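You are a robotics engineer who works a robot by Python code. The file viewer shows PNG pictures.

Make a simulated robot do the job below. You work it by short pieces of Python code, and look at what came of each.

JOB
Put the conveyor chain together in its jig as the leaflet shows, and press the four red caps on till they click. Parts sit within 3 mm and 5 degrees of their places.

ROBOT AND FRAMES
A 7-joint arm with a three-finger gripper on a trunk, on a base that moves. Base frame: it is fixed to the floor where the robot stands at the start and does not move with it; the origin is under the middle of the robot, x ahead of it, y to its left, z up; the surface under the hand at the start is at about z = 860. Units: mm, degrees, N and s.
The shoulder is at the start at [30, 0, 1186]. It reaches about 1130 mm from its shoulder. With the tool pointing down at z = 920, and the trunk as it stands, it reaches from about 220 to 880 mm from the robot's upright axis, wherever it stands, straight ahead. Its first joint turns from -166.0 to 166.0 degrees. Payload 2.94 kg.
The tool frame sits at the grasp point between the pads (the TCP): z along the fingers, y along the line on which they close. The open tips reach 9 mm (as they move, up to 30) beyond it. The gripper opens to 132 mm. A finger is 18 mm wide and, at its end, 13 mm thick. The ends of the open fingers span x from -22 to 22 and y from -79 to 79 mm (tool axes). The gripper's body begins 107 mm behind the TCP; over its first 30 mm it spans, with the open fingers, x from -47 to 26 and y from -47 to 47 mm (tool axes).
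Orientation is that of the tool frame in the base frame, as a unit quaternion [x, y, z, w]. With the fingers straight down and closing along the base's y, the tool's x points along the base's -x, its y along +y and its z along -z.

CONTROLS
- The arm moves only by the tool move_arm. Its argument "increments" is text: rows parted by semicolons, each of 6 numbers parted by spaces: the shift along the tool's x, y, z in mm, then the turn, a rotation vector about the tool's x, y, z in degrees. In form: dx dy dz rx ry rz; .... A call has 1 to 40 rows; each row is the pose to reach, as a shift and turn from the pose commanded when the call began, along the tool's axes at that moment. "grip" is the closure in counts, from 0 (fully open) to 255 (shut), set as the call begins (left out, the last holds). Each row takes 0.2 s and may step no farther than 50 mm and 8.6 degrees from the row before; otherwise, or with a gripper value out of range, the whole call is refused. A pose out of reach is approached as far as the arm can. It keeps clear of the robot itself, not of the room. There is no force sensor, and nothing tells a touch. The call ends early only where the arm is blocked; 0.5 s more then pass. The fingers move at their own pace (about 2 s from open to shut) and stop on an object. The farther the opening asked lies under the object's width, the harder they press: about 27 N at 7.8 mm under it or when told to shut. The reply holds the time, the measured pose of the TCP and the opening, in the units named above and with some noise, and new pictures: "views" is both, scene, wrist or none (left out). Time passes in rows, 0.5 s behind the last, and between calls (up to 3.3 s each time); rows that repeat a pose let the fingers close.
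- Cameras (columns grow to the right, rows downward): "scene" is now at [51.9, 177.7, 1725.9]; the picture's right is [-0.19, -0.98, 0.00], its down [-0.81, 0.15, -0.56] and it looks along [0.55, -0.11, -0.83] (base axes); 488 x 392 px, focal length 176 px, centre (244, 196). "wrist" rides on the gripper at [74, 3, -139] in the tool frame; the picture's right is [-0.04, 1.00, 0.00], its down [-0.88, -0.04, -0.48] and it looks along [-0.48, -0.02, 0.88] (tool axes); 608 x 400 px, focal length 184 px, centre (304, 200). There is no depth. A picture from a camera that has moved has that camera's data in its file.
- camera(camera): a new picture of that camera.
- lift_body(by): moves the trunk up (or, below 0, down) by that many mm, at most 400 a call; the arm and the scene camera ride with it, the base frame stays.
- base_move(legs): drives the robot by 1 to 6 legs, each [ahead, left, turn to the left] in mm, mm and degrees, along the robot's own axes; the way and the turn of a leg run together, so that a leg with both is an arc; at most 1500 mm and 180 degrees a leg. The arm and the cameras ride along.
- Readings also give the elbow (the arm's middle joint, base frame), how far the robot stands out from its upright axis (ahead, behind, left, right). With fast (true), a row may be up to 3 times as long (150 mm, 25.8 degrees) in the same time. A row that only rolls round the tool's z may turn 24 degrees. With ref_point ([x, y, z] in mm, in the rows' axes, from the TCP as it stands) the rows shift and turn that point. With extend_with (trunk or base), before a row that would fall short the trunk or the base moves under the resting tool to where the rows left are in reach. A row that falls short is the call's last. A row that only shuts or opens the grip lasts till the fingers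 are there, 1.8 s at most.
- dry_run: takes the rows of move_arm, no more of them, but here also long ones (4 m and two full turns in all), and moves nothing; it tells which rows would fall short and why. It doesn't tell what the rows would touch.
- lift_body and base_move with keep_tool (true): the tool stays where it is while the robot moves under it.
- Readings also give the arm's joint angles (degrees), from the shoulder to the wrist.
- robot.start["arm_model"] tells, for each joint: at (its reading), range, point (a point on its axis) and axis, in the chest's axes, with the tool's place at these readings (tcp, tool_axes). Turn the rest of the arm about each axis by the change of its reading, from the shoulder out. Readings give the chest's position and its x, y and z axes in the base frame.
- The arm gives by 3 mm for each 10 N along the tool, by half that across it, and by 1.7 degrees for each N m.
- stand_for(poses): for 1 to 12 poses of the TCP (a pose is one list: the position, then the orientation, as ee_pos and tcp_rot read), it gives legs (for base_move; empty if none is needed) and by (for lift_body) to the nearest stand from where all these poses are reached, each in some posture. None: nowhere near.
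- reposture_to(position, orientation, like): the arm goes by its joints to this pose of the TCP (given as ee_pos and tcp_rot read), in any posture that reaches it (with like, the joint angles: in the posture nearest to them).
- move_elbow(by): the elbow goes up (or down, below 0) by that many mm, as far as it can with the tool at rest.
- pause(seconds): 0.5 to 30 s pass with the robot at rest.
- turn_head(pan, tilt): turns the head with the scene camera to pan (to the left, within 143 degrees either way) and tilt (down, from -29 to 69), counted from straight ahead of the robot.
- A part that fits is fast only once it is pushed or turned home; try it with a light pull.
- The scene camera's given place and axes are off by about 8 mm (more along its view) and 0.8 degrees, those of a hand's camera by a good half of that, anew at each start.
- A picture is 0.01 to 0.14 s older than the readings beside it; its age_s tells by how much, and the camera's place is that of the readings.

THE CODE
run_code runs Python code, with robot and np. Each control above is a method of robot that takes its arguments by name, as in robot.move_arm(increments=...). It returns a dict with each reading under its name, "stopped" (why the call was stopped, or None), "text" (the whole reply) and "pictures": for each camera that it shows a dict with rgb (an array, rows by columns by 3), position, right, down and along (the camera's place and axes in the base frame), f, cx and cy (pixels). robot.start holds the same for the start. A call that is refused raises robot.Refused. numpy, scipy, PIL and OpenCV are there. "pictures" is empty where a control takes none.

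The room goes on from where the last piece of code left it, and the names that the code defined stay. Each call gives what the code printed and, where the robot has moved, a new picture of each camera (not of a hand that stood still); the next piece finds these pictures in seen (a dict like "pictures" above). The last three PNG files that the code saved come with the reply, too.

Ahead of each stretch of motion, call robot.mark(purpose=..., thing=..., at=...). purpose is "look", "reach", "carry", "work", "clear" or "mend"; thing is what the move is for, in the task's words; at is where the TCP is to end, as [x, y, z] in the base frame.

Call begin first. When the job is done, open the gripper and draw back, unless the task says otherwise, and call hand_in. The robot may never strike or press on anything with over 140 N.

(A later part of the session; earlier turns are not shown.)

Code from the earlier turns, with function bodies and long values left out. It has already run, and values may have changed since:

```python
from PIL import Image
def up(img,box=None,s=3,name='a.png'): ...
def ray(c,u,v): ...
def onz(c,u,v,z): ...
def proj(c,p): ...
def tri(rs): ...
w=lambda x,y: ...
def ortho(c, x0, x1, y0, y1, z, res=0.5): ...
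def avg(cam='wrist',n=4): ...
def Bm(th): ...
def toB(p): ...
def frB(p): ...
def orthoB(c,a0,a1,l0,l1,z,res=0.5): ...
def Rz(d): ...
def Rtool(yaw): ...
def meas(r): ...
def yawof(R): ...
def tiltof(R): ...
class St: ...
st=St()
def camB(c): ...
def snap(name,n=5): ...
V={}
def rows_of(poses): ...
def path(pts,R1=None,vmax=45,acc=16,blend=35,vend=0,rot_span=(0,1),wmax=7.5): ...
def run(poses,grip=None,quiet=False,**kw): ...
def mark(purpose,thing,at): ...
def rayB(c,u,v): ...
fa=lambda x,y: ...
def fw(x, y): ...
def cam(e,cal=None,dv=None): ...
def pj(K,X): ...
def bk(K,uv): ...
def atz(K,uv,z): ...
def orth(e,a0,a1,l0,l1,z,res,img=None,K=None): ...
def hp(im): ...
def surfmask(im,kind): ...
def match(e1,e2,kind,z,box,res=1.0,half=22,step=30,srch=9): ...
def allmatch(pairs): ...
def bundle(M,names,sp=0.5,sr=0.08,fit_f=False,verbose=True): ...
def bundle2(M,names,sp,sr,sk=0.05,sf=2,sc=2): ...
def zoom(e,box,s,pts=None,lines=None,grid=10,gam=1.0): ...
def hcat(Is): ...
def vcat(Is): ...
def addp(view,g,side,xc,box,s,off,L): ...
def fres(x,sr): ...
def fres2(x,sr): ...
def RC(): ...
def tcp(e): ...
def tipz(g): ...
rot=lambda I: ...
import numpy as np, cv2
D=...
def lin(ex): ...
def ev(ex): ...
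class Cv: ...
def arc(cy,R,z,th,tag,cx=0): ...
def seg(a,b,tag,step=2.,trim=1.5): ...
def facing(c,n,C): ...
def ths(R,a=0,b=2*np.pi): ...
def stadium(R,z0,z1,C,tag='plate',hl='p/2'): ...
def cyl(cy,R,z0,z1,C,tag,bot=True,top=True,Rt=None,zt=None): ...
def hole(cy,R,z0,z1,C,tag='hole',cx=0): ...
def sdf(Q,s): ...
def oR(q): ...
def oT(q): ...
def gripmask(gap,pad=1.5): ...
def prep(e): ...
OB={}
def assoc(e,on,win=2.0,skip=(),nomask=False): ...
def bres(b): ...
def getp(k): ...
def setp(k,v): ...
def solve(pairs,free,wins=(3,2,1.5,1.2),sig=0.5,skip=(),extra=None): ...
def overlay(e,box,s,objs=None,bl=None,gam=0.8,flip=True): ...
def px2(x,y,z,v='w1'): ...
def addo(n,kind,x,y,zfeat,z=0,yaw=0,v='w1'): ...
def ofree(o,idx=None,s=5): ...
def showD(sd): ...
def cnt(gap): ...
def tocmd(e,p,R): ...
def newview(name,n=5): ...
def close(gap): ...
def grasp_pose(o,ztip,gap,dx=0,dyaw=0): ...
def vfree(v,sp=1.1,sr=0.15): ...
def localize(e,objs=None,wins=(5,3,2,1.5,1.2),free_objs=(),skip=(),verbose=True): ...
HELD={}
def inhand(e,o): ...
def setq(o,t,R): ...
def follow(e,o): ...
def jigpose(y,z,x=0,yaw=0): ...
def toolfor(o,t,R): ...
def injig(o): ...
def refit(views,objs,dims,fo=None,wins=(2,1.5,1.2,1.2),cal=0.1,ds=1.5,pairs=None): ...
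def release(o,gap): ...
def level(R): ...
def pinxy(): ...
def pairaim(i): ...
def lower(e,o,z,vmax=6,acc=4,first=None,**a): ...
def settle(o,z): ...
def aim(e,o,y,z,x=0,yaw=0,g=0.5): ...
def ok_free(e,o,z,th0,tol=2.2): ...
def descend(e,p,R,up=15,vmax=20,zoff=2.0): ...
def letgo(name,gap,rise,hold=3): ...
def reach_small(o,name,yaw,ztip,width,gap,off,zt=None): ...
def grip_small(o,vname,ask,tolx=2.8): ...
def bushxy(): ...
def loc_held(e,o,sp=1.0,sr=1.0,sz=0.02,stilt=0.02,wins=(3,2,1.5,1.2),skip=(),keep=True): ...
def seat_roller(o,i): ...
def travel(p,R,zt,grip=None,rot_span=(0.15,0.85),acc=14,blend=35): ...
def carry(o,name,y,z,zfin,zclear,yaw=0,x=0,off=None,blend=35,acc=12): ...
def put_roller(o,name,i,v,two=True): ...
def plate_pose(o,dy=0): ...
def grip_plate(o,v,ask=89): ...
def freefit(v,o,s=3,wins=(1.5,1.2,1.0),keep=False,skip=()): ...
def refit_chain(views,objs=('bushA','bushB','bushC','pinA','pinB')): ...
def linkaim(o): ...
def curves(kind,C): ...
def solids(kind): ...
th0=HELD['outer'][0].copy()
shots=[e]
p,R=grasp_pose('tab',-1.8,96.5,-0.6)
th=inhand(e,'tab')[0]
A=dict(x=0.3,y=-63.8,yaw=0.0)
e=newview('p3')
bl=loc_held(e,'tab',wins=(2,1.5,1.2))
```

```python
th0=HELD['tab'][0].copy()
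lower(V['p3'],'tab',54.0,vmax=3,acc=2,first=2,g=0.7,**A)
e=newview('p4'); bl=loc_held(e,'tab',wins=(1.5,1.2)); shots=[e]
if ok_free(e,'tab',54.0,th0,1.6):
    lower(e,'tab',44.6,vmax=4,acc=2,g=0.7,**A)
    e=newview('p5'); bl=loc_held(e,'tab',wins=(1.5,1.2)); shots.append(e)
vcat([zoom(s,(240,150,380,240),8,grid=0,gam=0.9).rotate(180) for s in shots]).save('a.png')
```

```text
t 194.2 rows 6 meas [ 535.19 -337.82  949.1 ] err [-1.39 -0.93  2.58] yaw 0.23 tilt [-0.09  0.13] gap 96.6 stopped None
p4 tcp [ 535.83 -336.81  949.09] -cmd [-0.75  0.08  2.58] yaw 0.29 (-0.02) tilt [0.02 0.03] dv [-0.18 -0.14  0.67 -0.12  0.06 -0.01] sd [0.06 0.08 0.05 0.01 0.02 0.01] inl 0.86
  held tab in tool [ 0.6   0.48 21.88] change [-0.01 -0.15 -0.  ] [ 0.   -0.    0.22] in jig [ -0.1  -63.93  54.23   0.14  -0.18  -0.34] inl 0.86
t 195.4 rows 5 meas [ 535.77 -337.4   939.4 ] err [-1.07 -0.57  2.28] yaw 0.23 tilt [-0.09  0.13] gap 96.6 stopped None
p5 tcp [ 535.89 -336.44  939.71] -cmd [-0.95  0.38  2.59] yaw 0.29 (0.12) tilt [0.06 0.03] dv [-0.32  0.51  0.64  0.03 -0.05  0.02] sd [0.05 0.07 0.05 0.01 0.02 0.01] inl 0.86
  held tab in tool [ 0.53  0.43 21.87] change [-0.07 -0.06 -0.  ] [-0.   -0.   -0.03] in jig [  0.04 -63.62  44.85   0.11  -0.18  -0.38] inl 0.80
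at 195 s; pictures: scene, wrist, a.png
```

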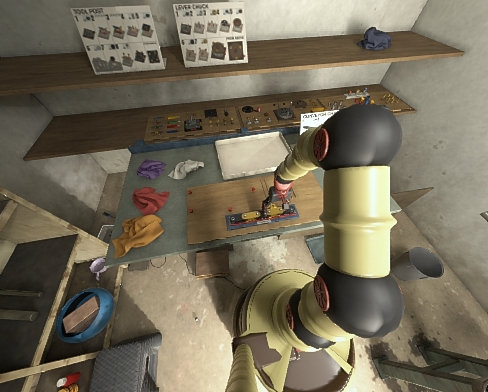

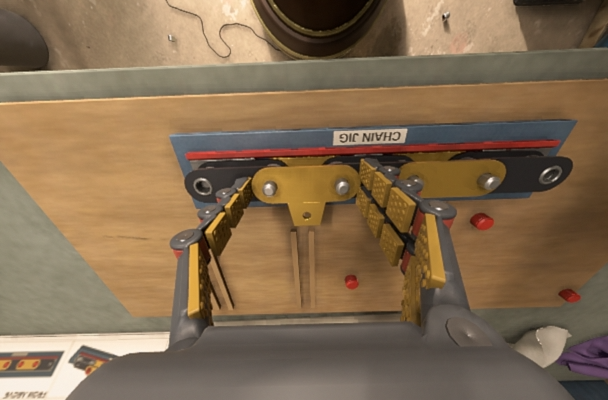

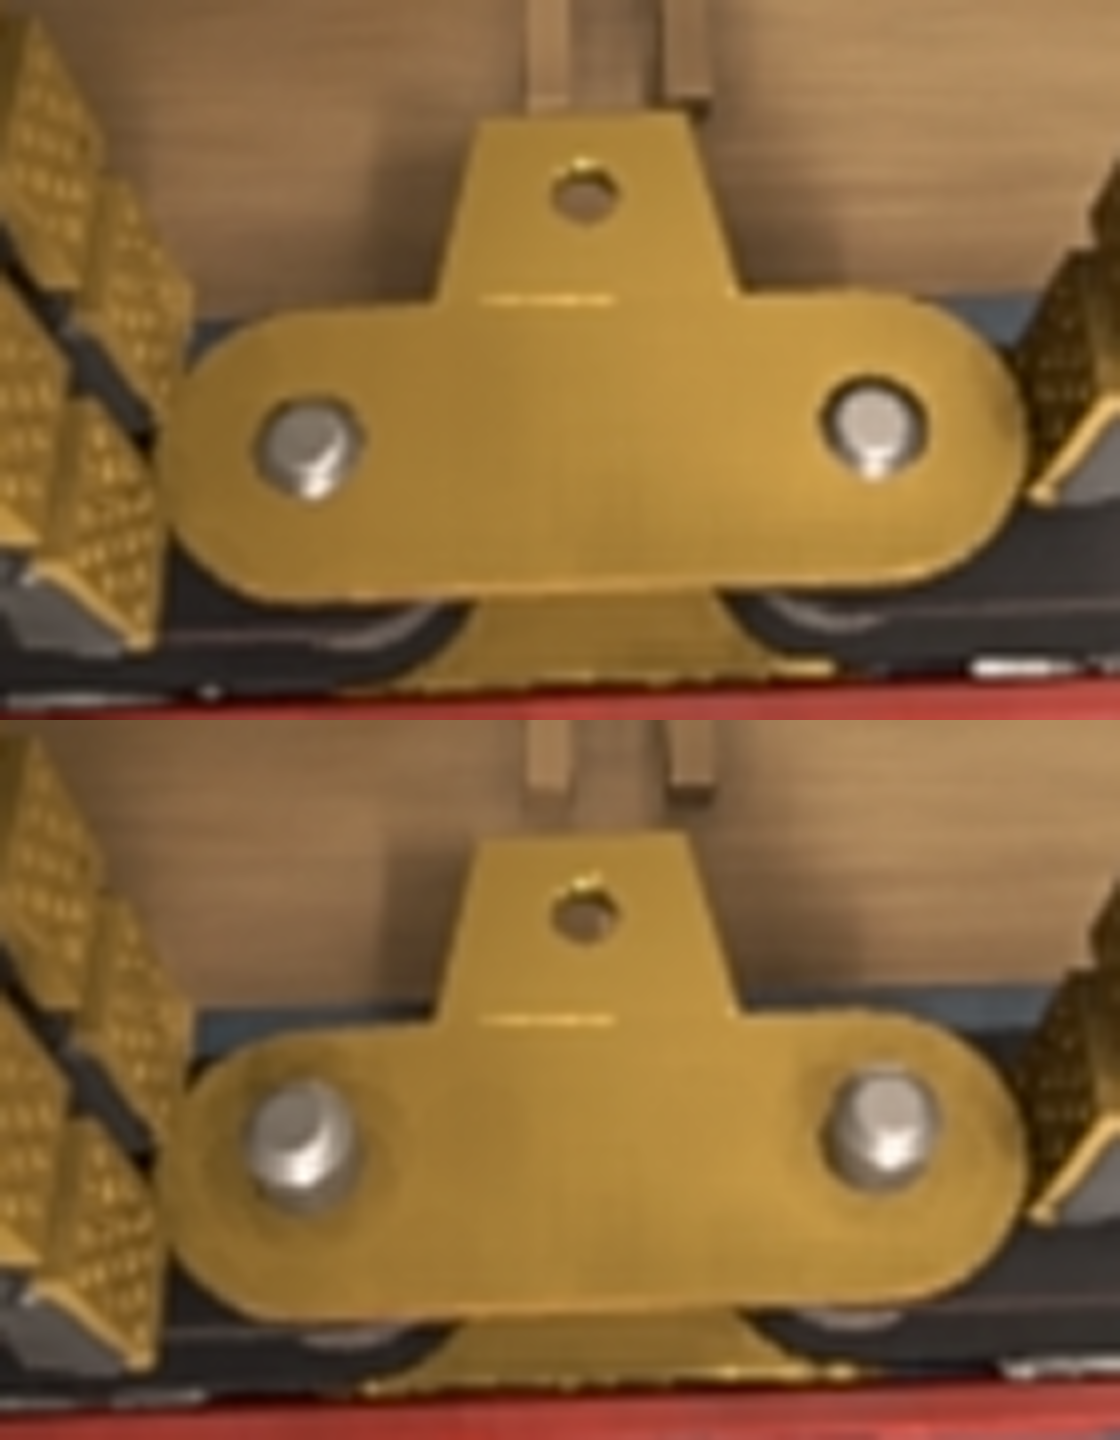

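```python
letgo('outer plate with the tab',112,40); settle('tab',44.1)
e=newview('q0'); bl=localize(e,free_objs=['tab','outer','in1','in2','in3'])
for o in('in1','in2','in3','outer','tab'):
    q,sd_,rm=freefit('q0',o,s=1.5); print(o,injig(o)[:4],'free z,tilts',q[[2,4,5]],sd_[[2,4,5]])
overlay(e,(170,110,590,240),3.7,bl=bl).save('a.png')
Is=[]
for v,i in(('q0',0),('q0',1),('q0',3),('p5',0),('p5',1),('p5',3),('o5',2),('o5',3)):
    K=cam(V[v]); xy=pinxy()[i+1]; c=jigpose(xy[1],0,xy[0])[0]; th=np.linspace(0,2*np.pi,24); ring=lambda r,z:pj(K,c+np.stack([r*np.cos(th),r*np.sin(th),z+0*th],1))
    u=pj(K,c+[0,0,54]).astype(int)
    Is.append(zoom(V[v],(u[0]-16,u[1]-16,u[0]+16,u[1]+16),12,pts=[(ring(3.6,59.3),'cyan'),(ring(5.8,56.8),'lime')],grid=0,gam=0.8).rotate(180))
vcat([hcat(Is[:4]),hcat(Is[4:])]).save('b.png'); print(pinxy())
```

```text
t 197.6 rows 7 meas [ 535.99 -337.37  979.7 ] err [-0.85 -0.55  2.58] yaw 0.23 tilt [-0.09  0.13] gap 111.6 stopped None
q0 tcp [ 537.72 -336.82  979.91] -cmd [0.88 0.   2.79] yaw 0.30 (0.14) tilt [0.02 0.  ] dv [ 0.58  0.87  0.18  0.05  0.   -0.  ] sd [0.08 0.1  0.07 0.01 0.02 0.01] inl 0.86
in1 [ -0.05 127.    40.1   -0.65] free z,tilts [40.4 -0.1 -0.4] [0.85 0.55 0.75]
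in2 [ 0.03  2.45 40.2  -0.22] free z,tilts [41.3  -0.26 -0.75] [1.22 1.44 1.37]
in3 [   0.36 -127.68   40.2    -0.23] free z,tilts [40.54  0.94 -1.56] [1.05 0.94 1.12]
outer [-0.14 63.93 44.1  -0.2 ] free z,tilts [45.05  0.34 -1.71] [0.96 0.63 1.01]
tab [  0.16 -63.84  44.1    0.19] free z,tilts [46.49  0.26  0.28] [0.34 0.89 0.55]
[[   0.   -158.75]
 [   0.4   -95.55]
 [   0.4   -32.05]
 [   0.4    31.65]
 [   0.4    95.15]
 [   0.    158.75]]
at 198 s; pictures: scene, wrist, a.png, b.png
```

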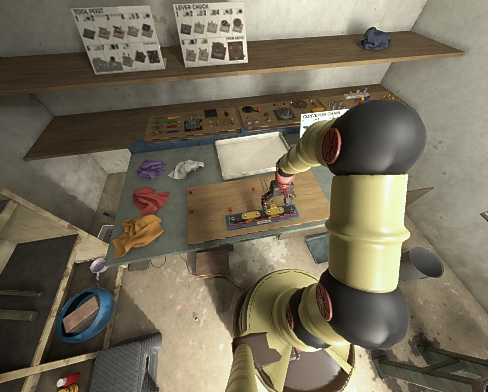

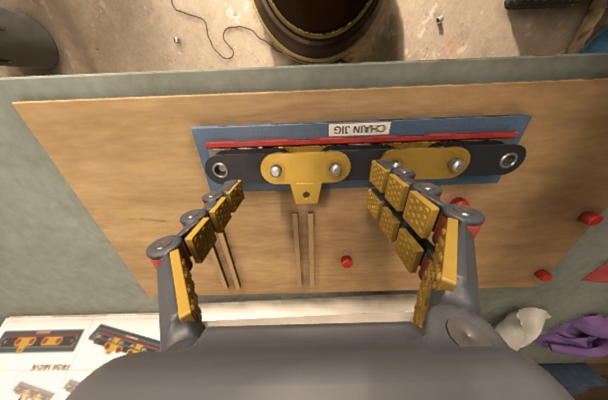

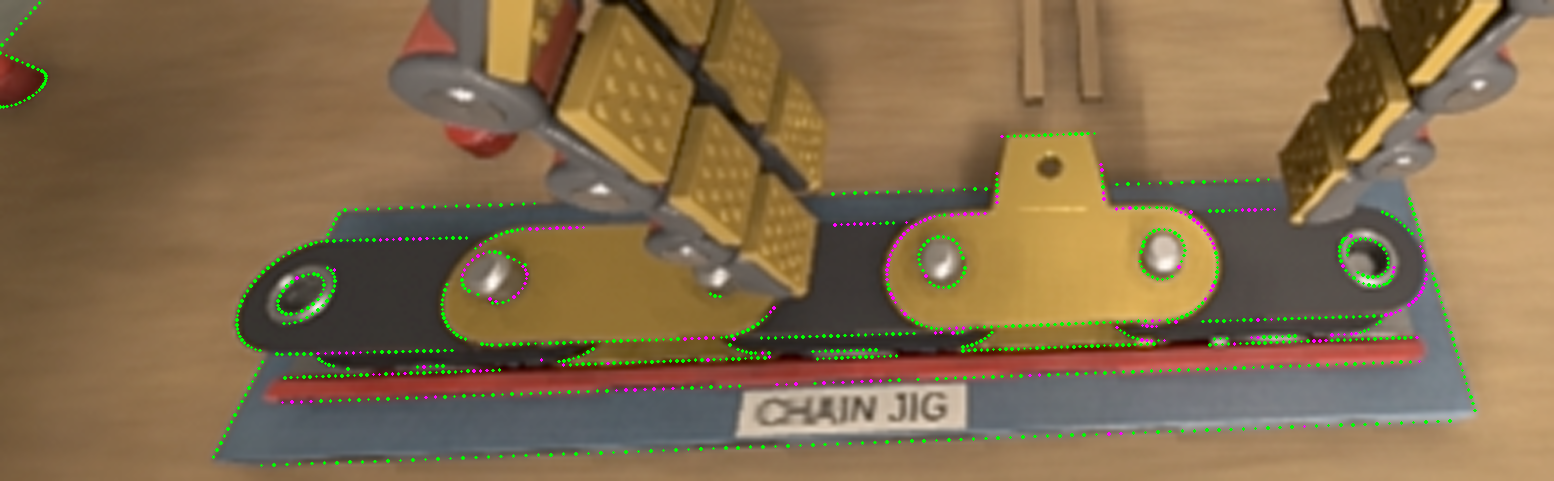

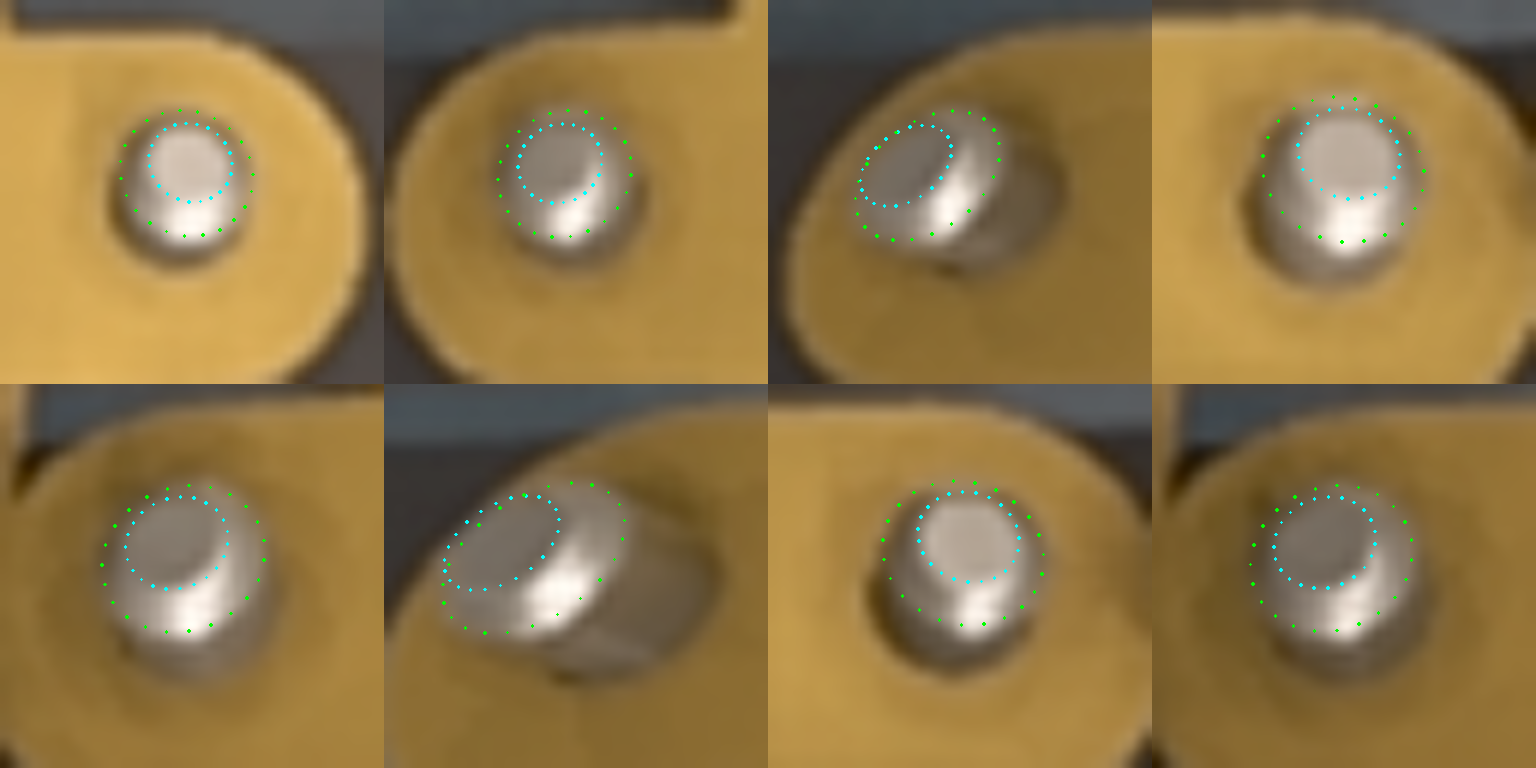

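```python
t,R=jigpose(-0.3,40.2,0.4); setq('in2',t,R)
for o in('outer','tab'): OB[o][1][2]=44.4
PX=np.array([[0.2,-95.45],[0.25,-31.95],[0.25,31.7],[0.25,95.2]])
def grip_cap(o,v):
    e=newview(v); bl=localize(e,free_objs=[o]); th=inhand(e,o)[0]; print('  before closing',th)
    if abs(th[0]+0.6)>2.2 or abs(th[1])>4 or not(30.5<th[2]<35):
        overlay(e,(260,145,350,215),10,bl=bl).save('a.png'); return False
    close(8); e=newview(v+'g'); bl=localize(e,free_objs=[o]); HELD[o]=inhand(e,o); print('  held',HELD[o][0])
    overlay(e,(260,145,350,215),10,bl=bl).save('a.png'); return True
reach_small('cap1','first red cap',0,4,18.5,36,np.array([-0.2,0.4,1.8]))
grip_cap('cap1','q1')
```

```text
t 200.3 rows 11 meas [ 722.69 -268.92  908.3 ] err [-2.29 -1.07  4.16] yaw 0.12 tilt [0.13 0.09] gap 36.3 stopped None
q1 tcp [ 723.6  -267.82  907.81] -cmd [-1.37  0.03  3.67] yaw 0.19 (0.19) tilt [0.17 0.14] dv [ 0.16  0.33  0.11  0.01 -0.08 -0.  ] sd [0.46 0.4  0.4  0.1  0.11 0.09] inl 0.99
  before closing [-1.31 -0.06 34.83]
t 201.2 rows 1 meas [ 722.31 -269.64  906.4 ] err [-2.66 -1.79  2.26] yaw 0.12 tilt [0.02 0.11] gap 19.0 stopped None
q1g tcp [ 723.45 -268.03  907.25] -cmd [-1.53 -0.19  3.11] yaw 0.21 (0.21) tilt [0.05 0.11] dv [-0.62  0.08 -0.01  0.1  -0.02 -0.07] sd [0.46 0.41 0.4  0.1  0.12 0.1 ] inl 0.96
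  held [-1.62  0.29 34.27]
at 201 s; pictures: scene, wrist, a.png
```

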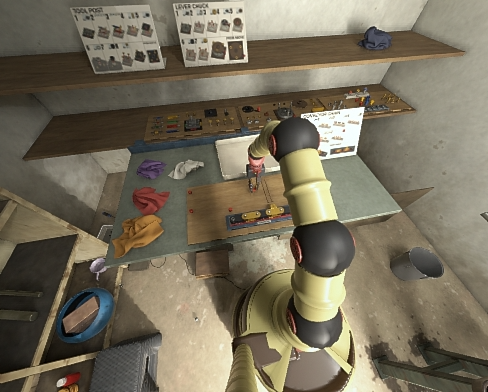

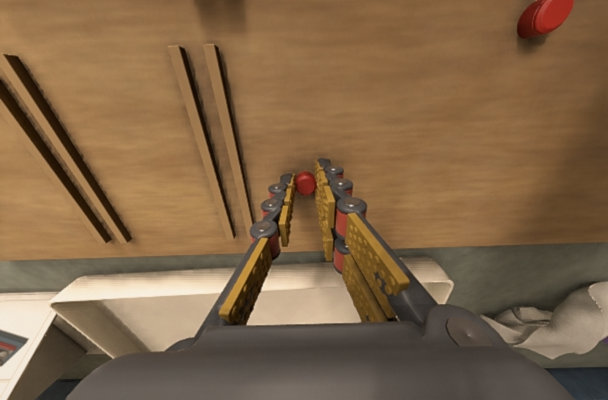

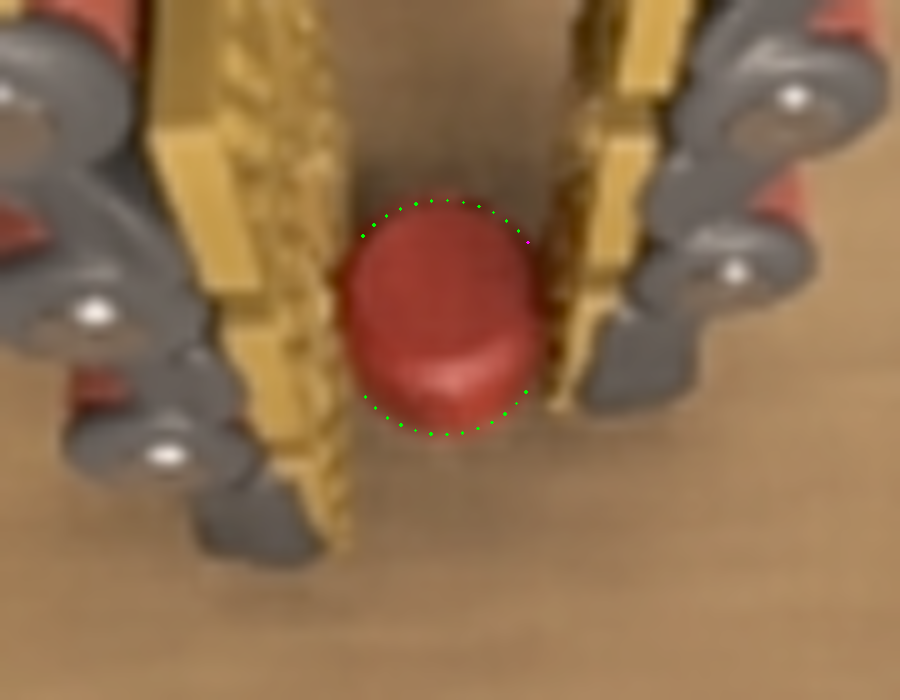

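```python
OFFJ=np.array([-0.5,0.2,2.4])
def cap_hover(o,name,i,v):
    carry(o,name,PX[i][1],64,48.5,76,x=PX[i][0],acc=10,blend=28)
    e=newview(v); bl=loc_held(e,o,wins=(1.5,1.2))
    overlay(e,(260,145,350,215),10,bl=bl).save('a.png'); return e
e=cap_hover('cap1','first red cap',0,'q2')
```

```text
t 203.8 rows 11 meas [ 533.97 -370.78  971.4 ] err [-0.56 -2.44  2.54] yaw 0.23 tilt [0.02 0.11] gap 19.0 stopped None
q2 tcp [ 534.06 -369.16  971.21] -cmd [-0.46 -0.82  2.35] yaw 0.23 (-0.17) tilt [0.06 0.1 ] dv [0.35 0.09 0.34 0.04 0.04 0.06] sd [0.07 0.08 0.05 0.01 0.02 0.01] inl 0.85
  held cap1 in tool [-1.45  0.24 34.27] change [ 0.17 -0.05 -0.  ] [-0.  0.  0.] in jig [  0.1  -96.47  63.95  -0.17  -0.01  -0.  ] inl 0.92
at 204 s; pictures: scene, wrist, a.png
```

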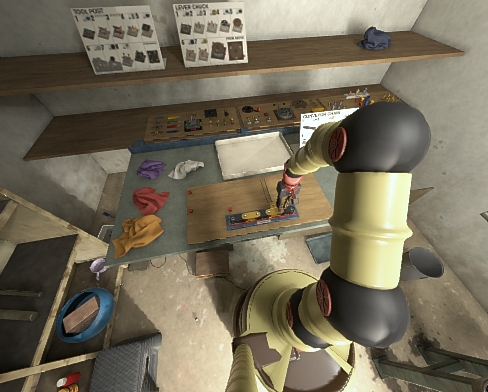

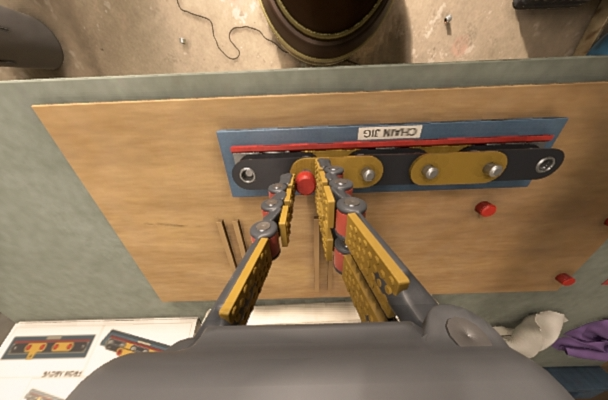

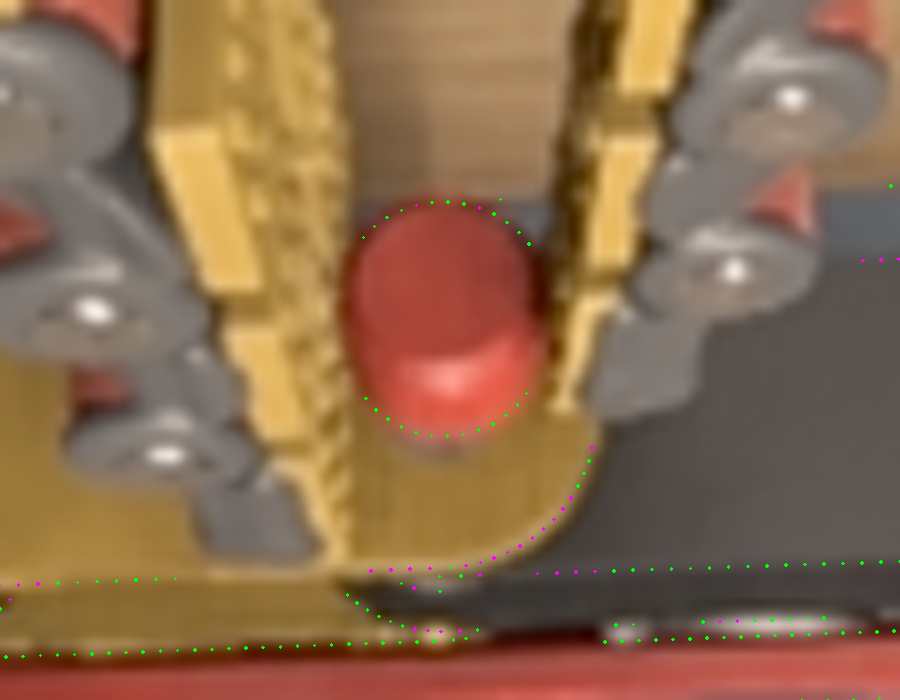

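```python
def capshot(o,v):
    e=newview(v); bl=loc_held(e,o,wins=(1.5,1.2),keep=False); e['bl']=bl
    e['zc']=e['cmd'][0][2]+OFFJ[2]-HELD[o][0][2]-D['zb']; follow(e,o); print('  commanded cap z %.1f, by the hand %.1f'%(e['zc'],injig(o)[2])); return e
def strip(vs,box=(275,150,337,215),s=6): hcat([zoom(V[v],box,s,grid=0).rotate(180) for v in vs]).save('a.png')
A=dict(x=PX[0][0],y=PX[0][1])
lower(V['q2'],'cap1',53,vmax=3,acc=2,first=2,g=0.7,**A)
e=capshot('cap1','q3'); strip(['q2','q3'],s=10)
```

```text
t 205.4 rows 6 meas [ 532.99 -368.81  959.7 ] err [-1.64 -1.18  1.84] yaw 0.59 tilt [-0.09  0.13] gap 19.0 stopped None
q3 tcp [ 533.67 -368.48  960.18] -cmd [-0.96 -0.84  2.32] yaw 0.55 (0.03) tilt [-0.09  0.11] dv [ 0.24  0.67  0.31 -0.06 -0.01  0.05] sd [0.06 0.08 0.05 0.01 0.02 0.01] inl 0.85
  held cap1 in tool [-1.49  0.26 34.27] change [-0.04  0.02 -0.  ] [-0.  0. -0.] in jig [ -0.34 -95.75  52.93   0.15   0.     0.15] inl 0.96
  commanded cap z 53.0, by the hand 52.9
at 205 s; pictures: scene, wrist, a.png
```

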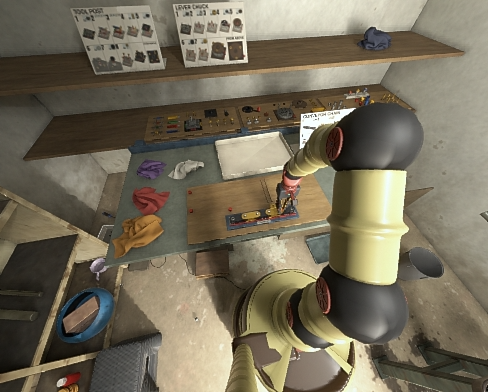

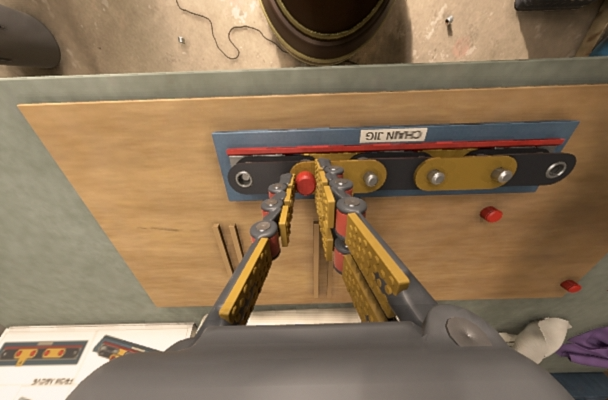

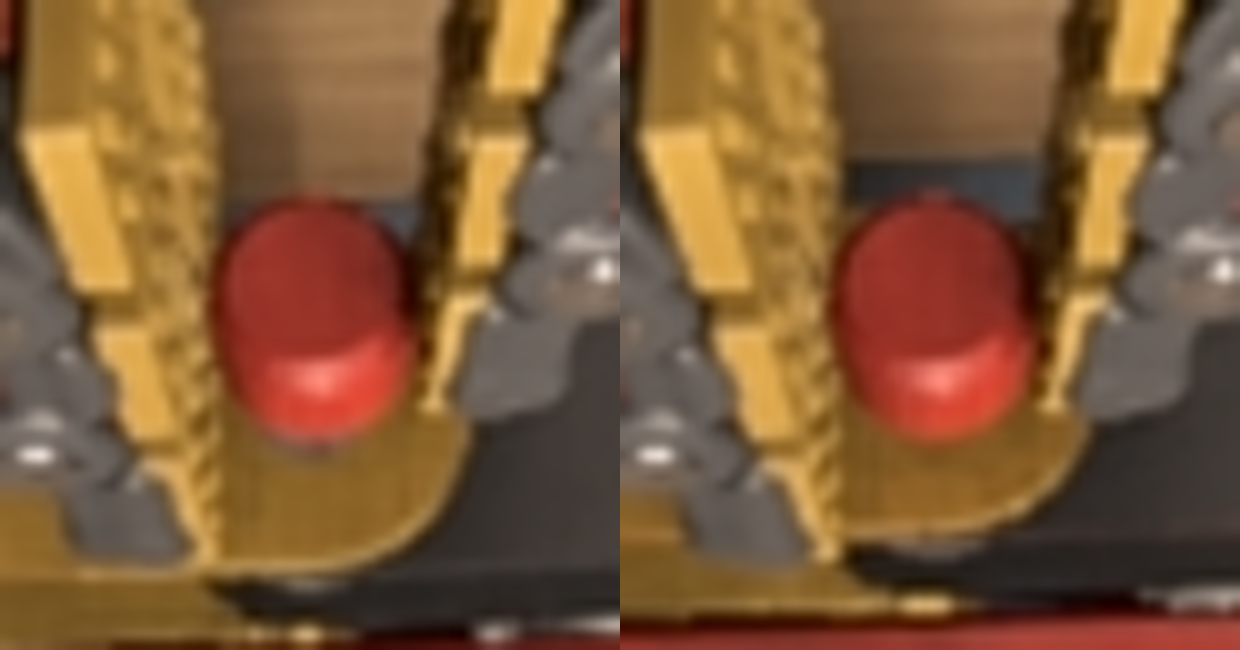

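```python
def press(dz,d=(0,0),vmax=2.5): return run(path([st.p+[d[0],d[1],dz]],vmax=vmax,acc=2))
mark('work','first red cap',st.p+OFFJ+[0,0,-4.5])
press(-9,(0.3,0.2))
e=capshot('cap1','q4'); strip(['q3','q4'],s=10)
```

```text
t 206.5 rows 5 meas [ 533.53 -368.8   956.5 ] err [-1.4  -1.37  7.64] yaw 0.59 tilt [0. 0.] gap 19.0 stopped None
q4 tcp [ 534.2  -368.15  956.3 ] -cmd [-0.73 -0.72  7.44] yaw 0.55 (0.04) tilt [-0.07  0.02] dv [ 0.61  0.07  0.3  -0.07 -0.1   0.02] sd [0.06 0.08 0.05 0.01 0.02 0.01] inl 0.86
  held cap1 in tool [-1.61  0.17 34.27] change [-0.16 -0.07 -0.  ] [-0.  0.  0.] in jig [  0.33 -95.57  49.04   0.15  -0.08   0.12] inl 0.92
  commanded cap z 44.0, by the hand 49.0
at 207 s; pictures: scene, wrist, a.png
```

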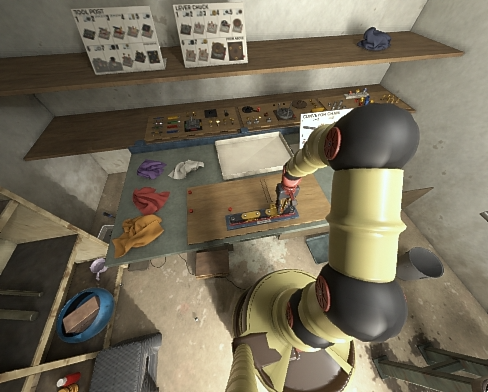

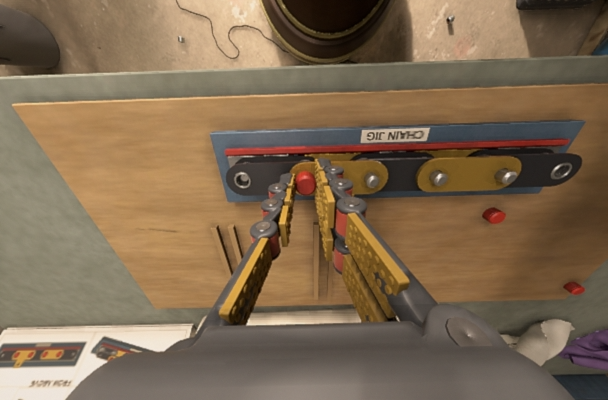

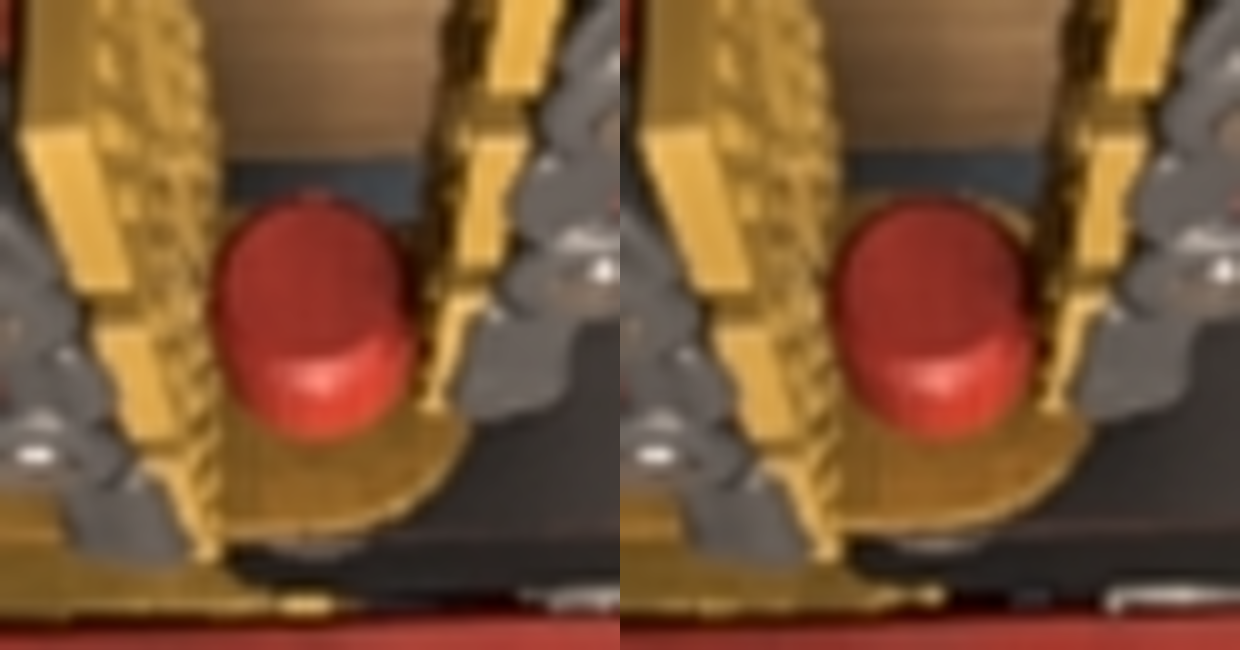

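```python
press(-4.5)
e=capshot('cap1','q5'); strip(['q4','q5'],s=10)
```

```text
t 207.5 rows 4 meas [ 534.63 -369.85  954.1 ] err [-0.3  -2.42  9.74] yaw 0.59 tilt [ 0.09 -0.13] gap 18.6 stopped None
q5 tcp [ 535.29 -368.27  954.62] -cmd [ 0.36 -0.84 10.26] yaw 0.58 (0.06) tilt [ 0.1  -0.08] dv [-0.4   1.64 -0.5  -0.04 -0.01 -0.04] sd [0.06 0.08 0.05 0.01 0.02 0.01] inl 0.85
  held cap1 in tool [-1.27  0.22 34.27] change [ 0.18 -0.02 -0.  ] [-0.  0.  0.] in jig [  1.18 -95.7   47.37   0.18  -0.19  -0.04] inl 0.71
  commanded cap z 39.5, by the hand 47.4
at 208 s; pictures: scene, wrist, a.png
```

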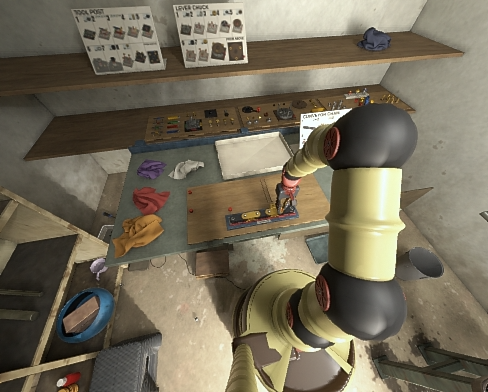

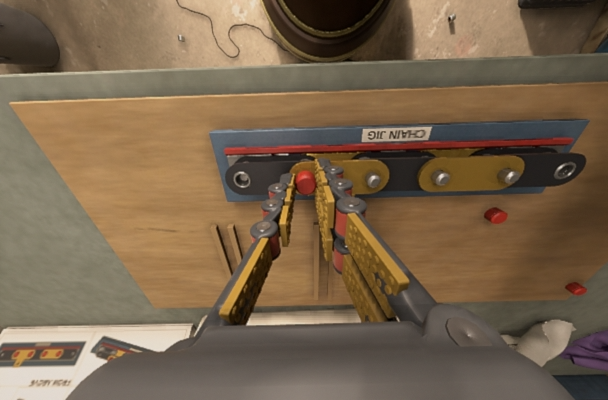

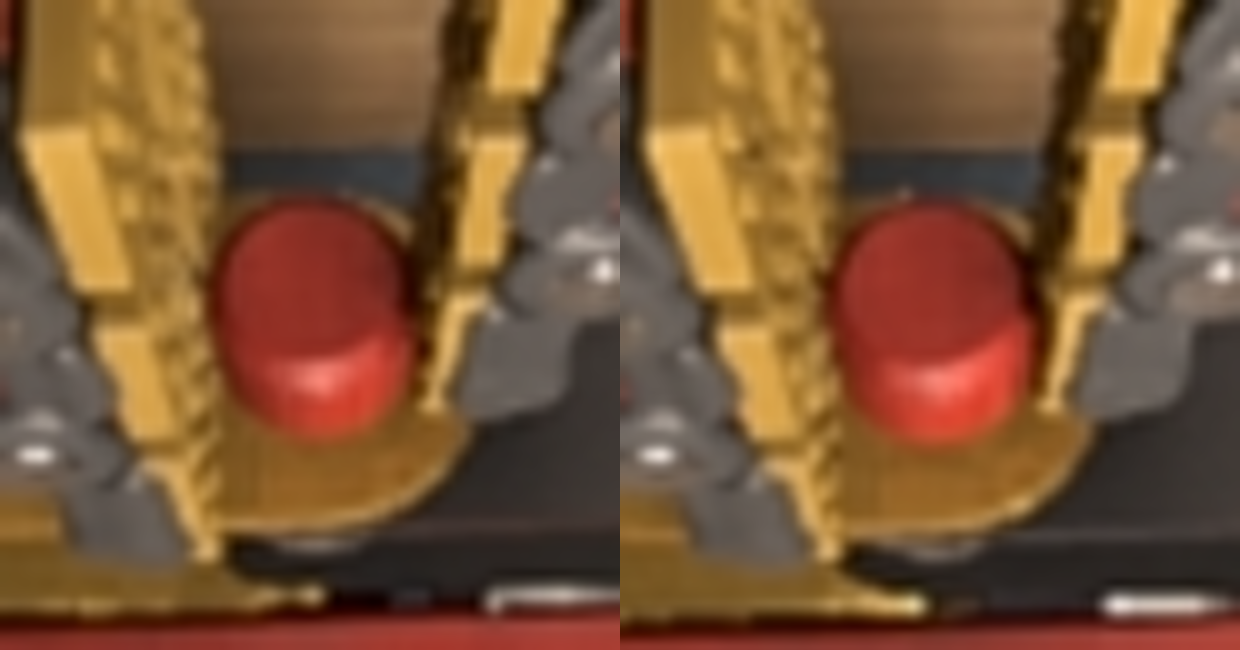

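```python
press(11,vmax=4)
e=capshot('cap1','q6'); strip(['q5','q6'],box=(215,140,405,225),s=4)
def warp_diff(v0,v1,z,box,name='b.png',res=0.2):
    a0,a1,l0,l1=box; I=[orth(V[v],a0,a1,l0,l1,D['zb']+z,res) for v in(v0,v1)]
    g=[cv2.cvtColor(i,cv2.COLOR_RGB2GRAY) for i in I]
    Image.fromarray(np.vstack([I[0],I[1],np.dstack([g[0],g[1],g[1]])])).save(name)
warp_diff('q5','q6',48.4,(500,590,-470,-200))
```

```text
t 208.7 rows 5 meas [ 533.94 -368.85  954.7 ] err [-0.99 -1.41 -0.66] yaw 0.59 tilt [-0.13 -0.09] gap 18.6 stopped None
q6 tcp [ 534.87 -367.88  955.21] -cmd [-0.06 -0.44 -0.15] yaw 0.54 (0.02) tilt [-0.14 -0.07] dv [ 0.57 -0.35  0.3   0.03 -0.05  0.06] sd [0.06 0.08 0.05 0.01 0.02 0.01] inl 0.85
  held cap1 in tool [-1.37  0.11 34.27] change [ 0.08 -0.13 -0.  ] [-0.  0.  0.] in jig [  0.71 -95.41  47.95   0.14  -0.18   0.2 ] inl 0.48
  commanded cap z 50.5, by the hand 48.0
at 209 s; pictures: scene, wrist, a.png, b.png
```

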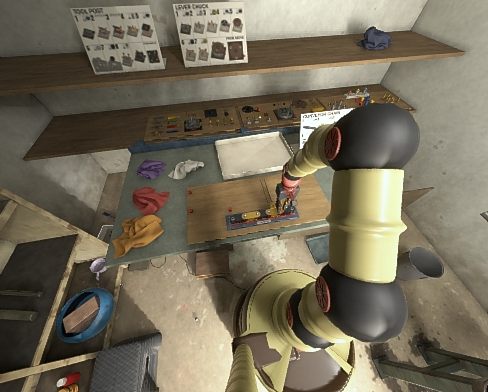

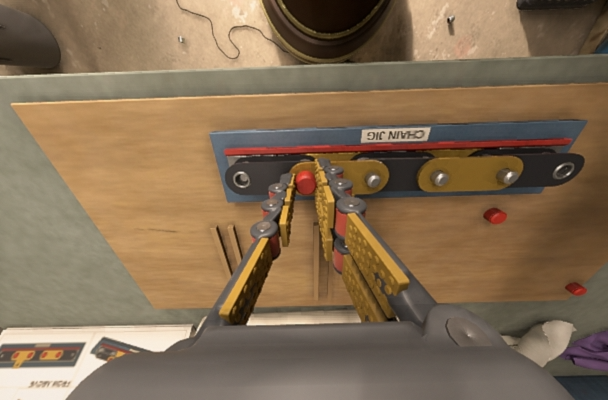

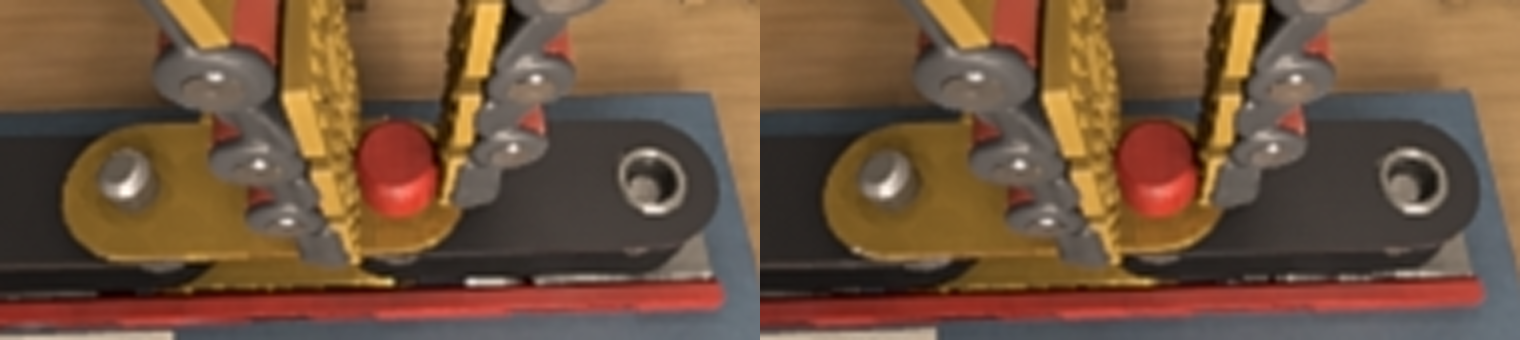

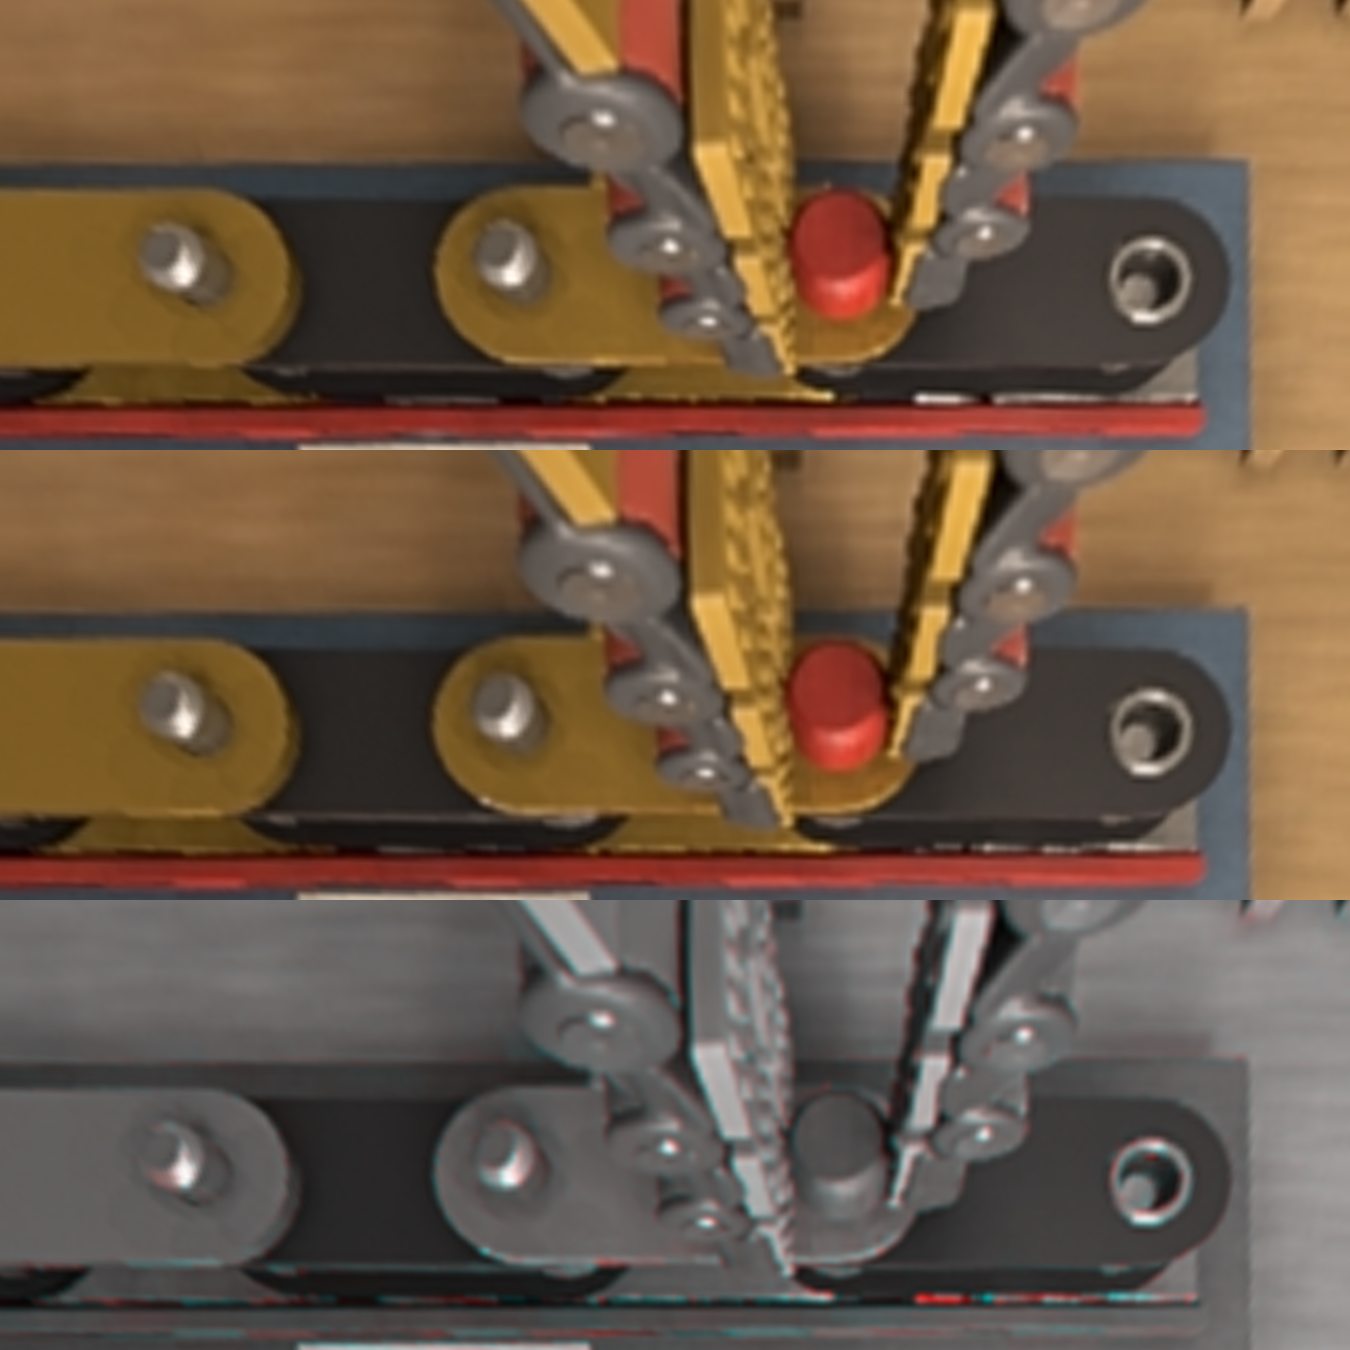

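```python
press(2.2,vmax=2)
e=capshot('cap1','q7')
warp_diff('q5','q7',48.4,(500,590,-470,-200))
```

```text
t 209.4 rows 3 meas [ 534.3  -370.16  956.7 ] err [-0.63 -2.72 -0.86] yaw 0.59 tilt [-0.02 -0.11] gap 18.6 stopped None
q7 tcp [ 534.63 -368.03  957.73] -cmd [-0.3  -0.6   0.17] yaw 0.56 (0.05) tilt [-0.08 -0.07] dv [-0.11  0.4   0.34 -0.03 -0.02 -0.12] sd [0.06 0.09 0.05 0.01 0.02 0.01] inl 0.83
  held cap1 in tool [-1.3   0.13 34.27] change [ 0.15 -0.11 -0.  ] [-0.  0.  0.] in jig [  0.44 -95.55  50.47   0.16  -0.18   0.14] inl 0.61
  commanded cap z 52.7, by the hand 50.5
at 209 s; pictures: scene, wrist, b.png
```

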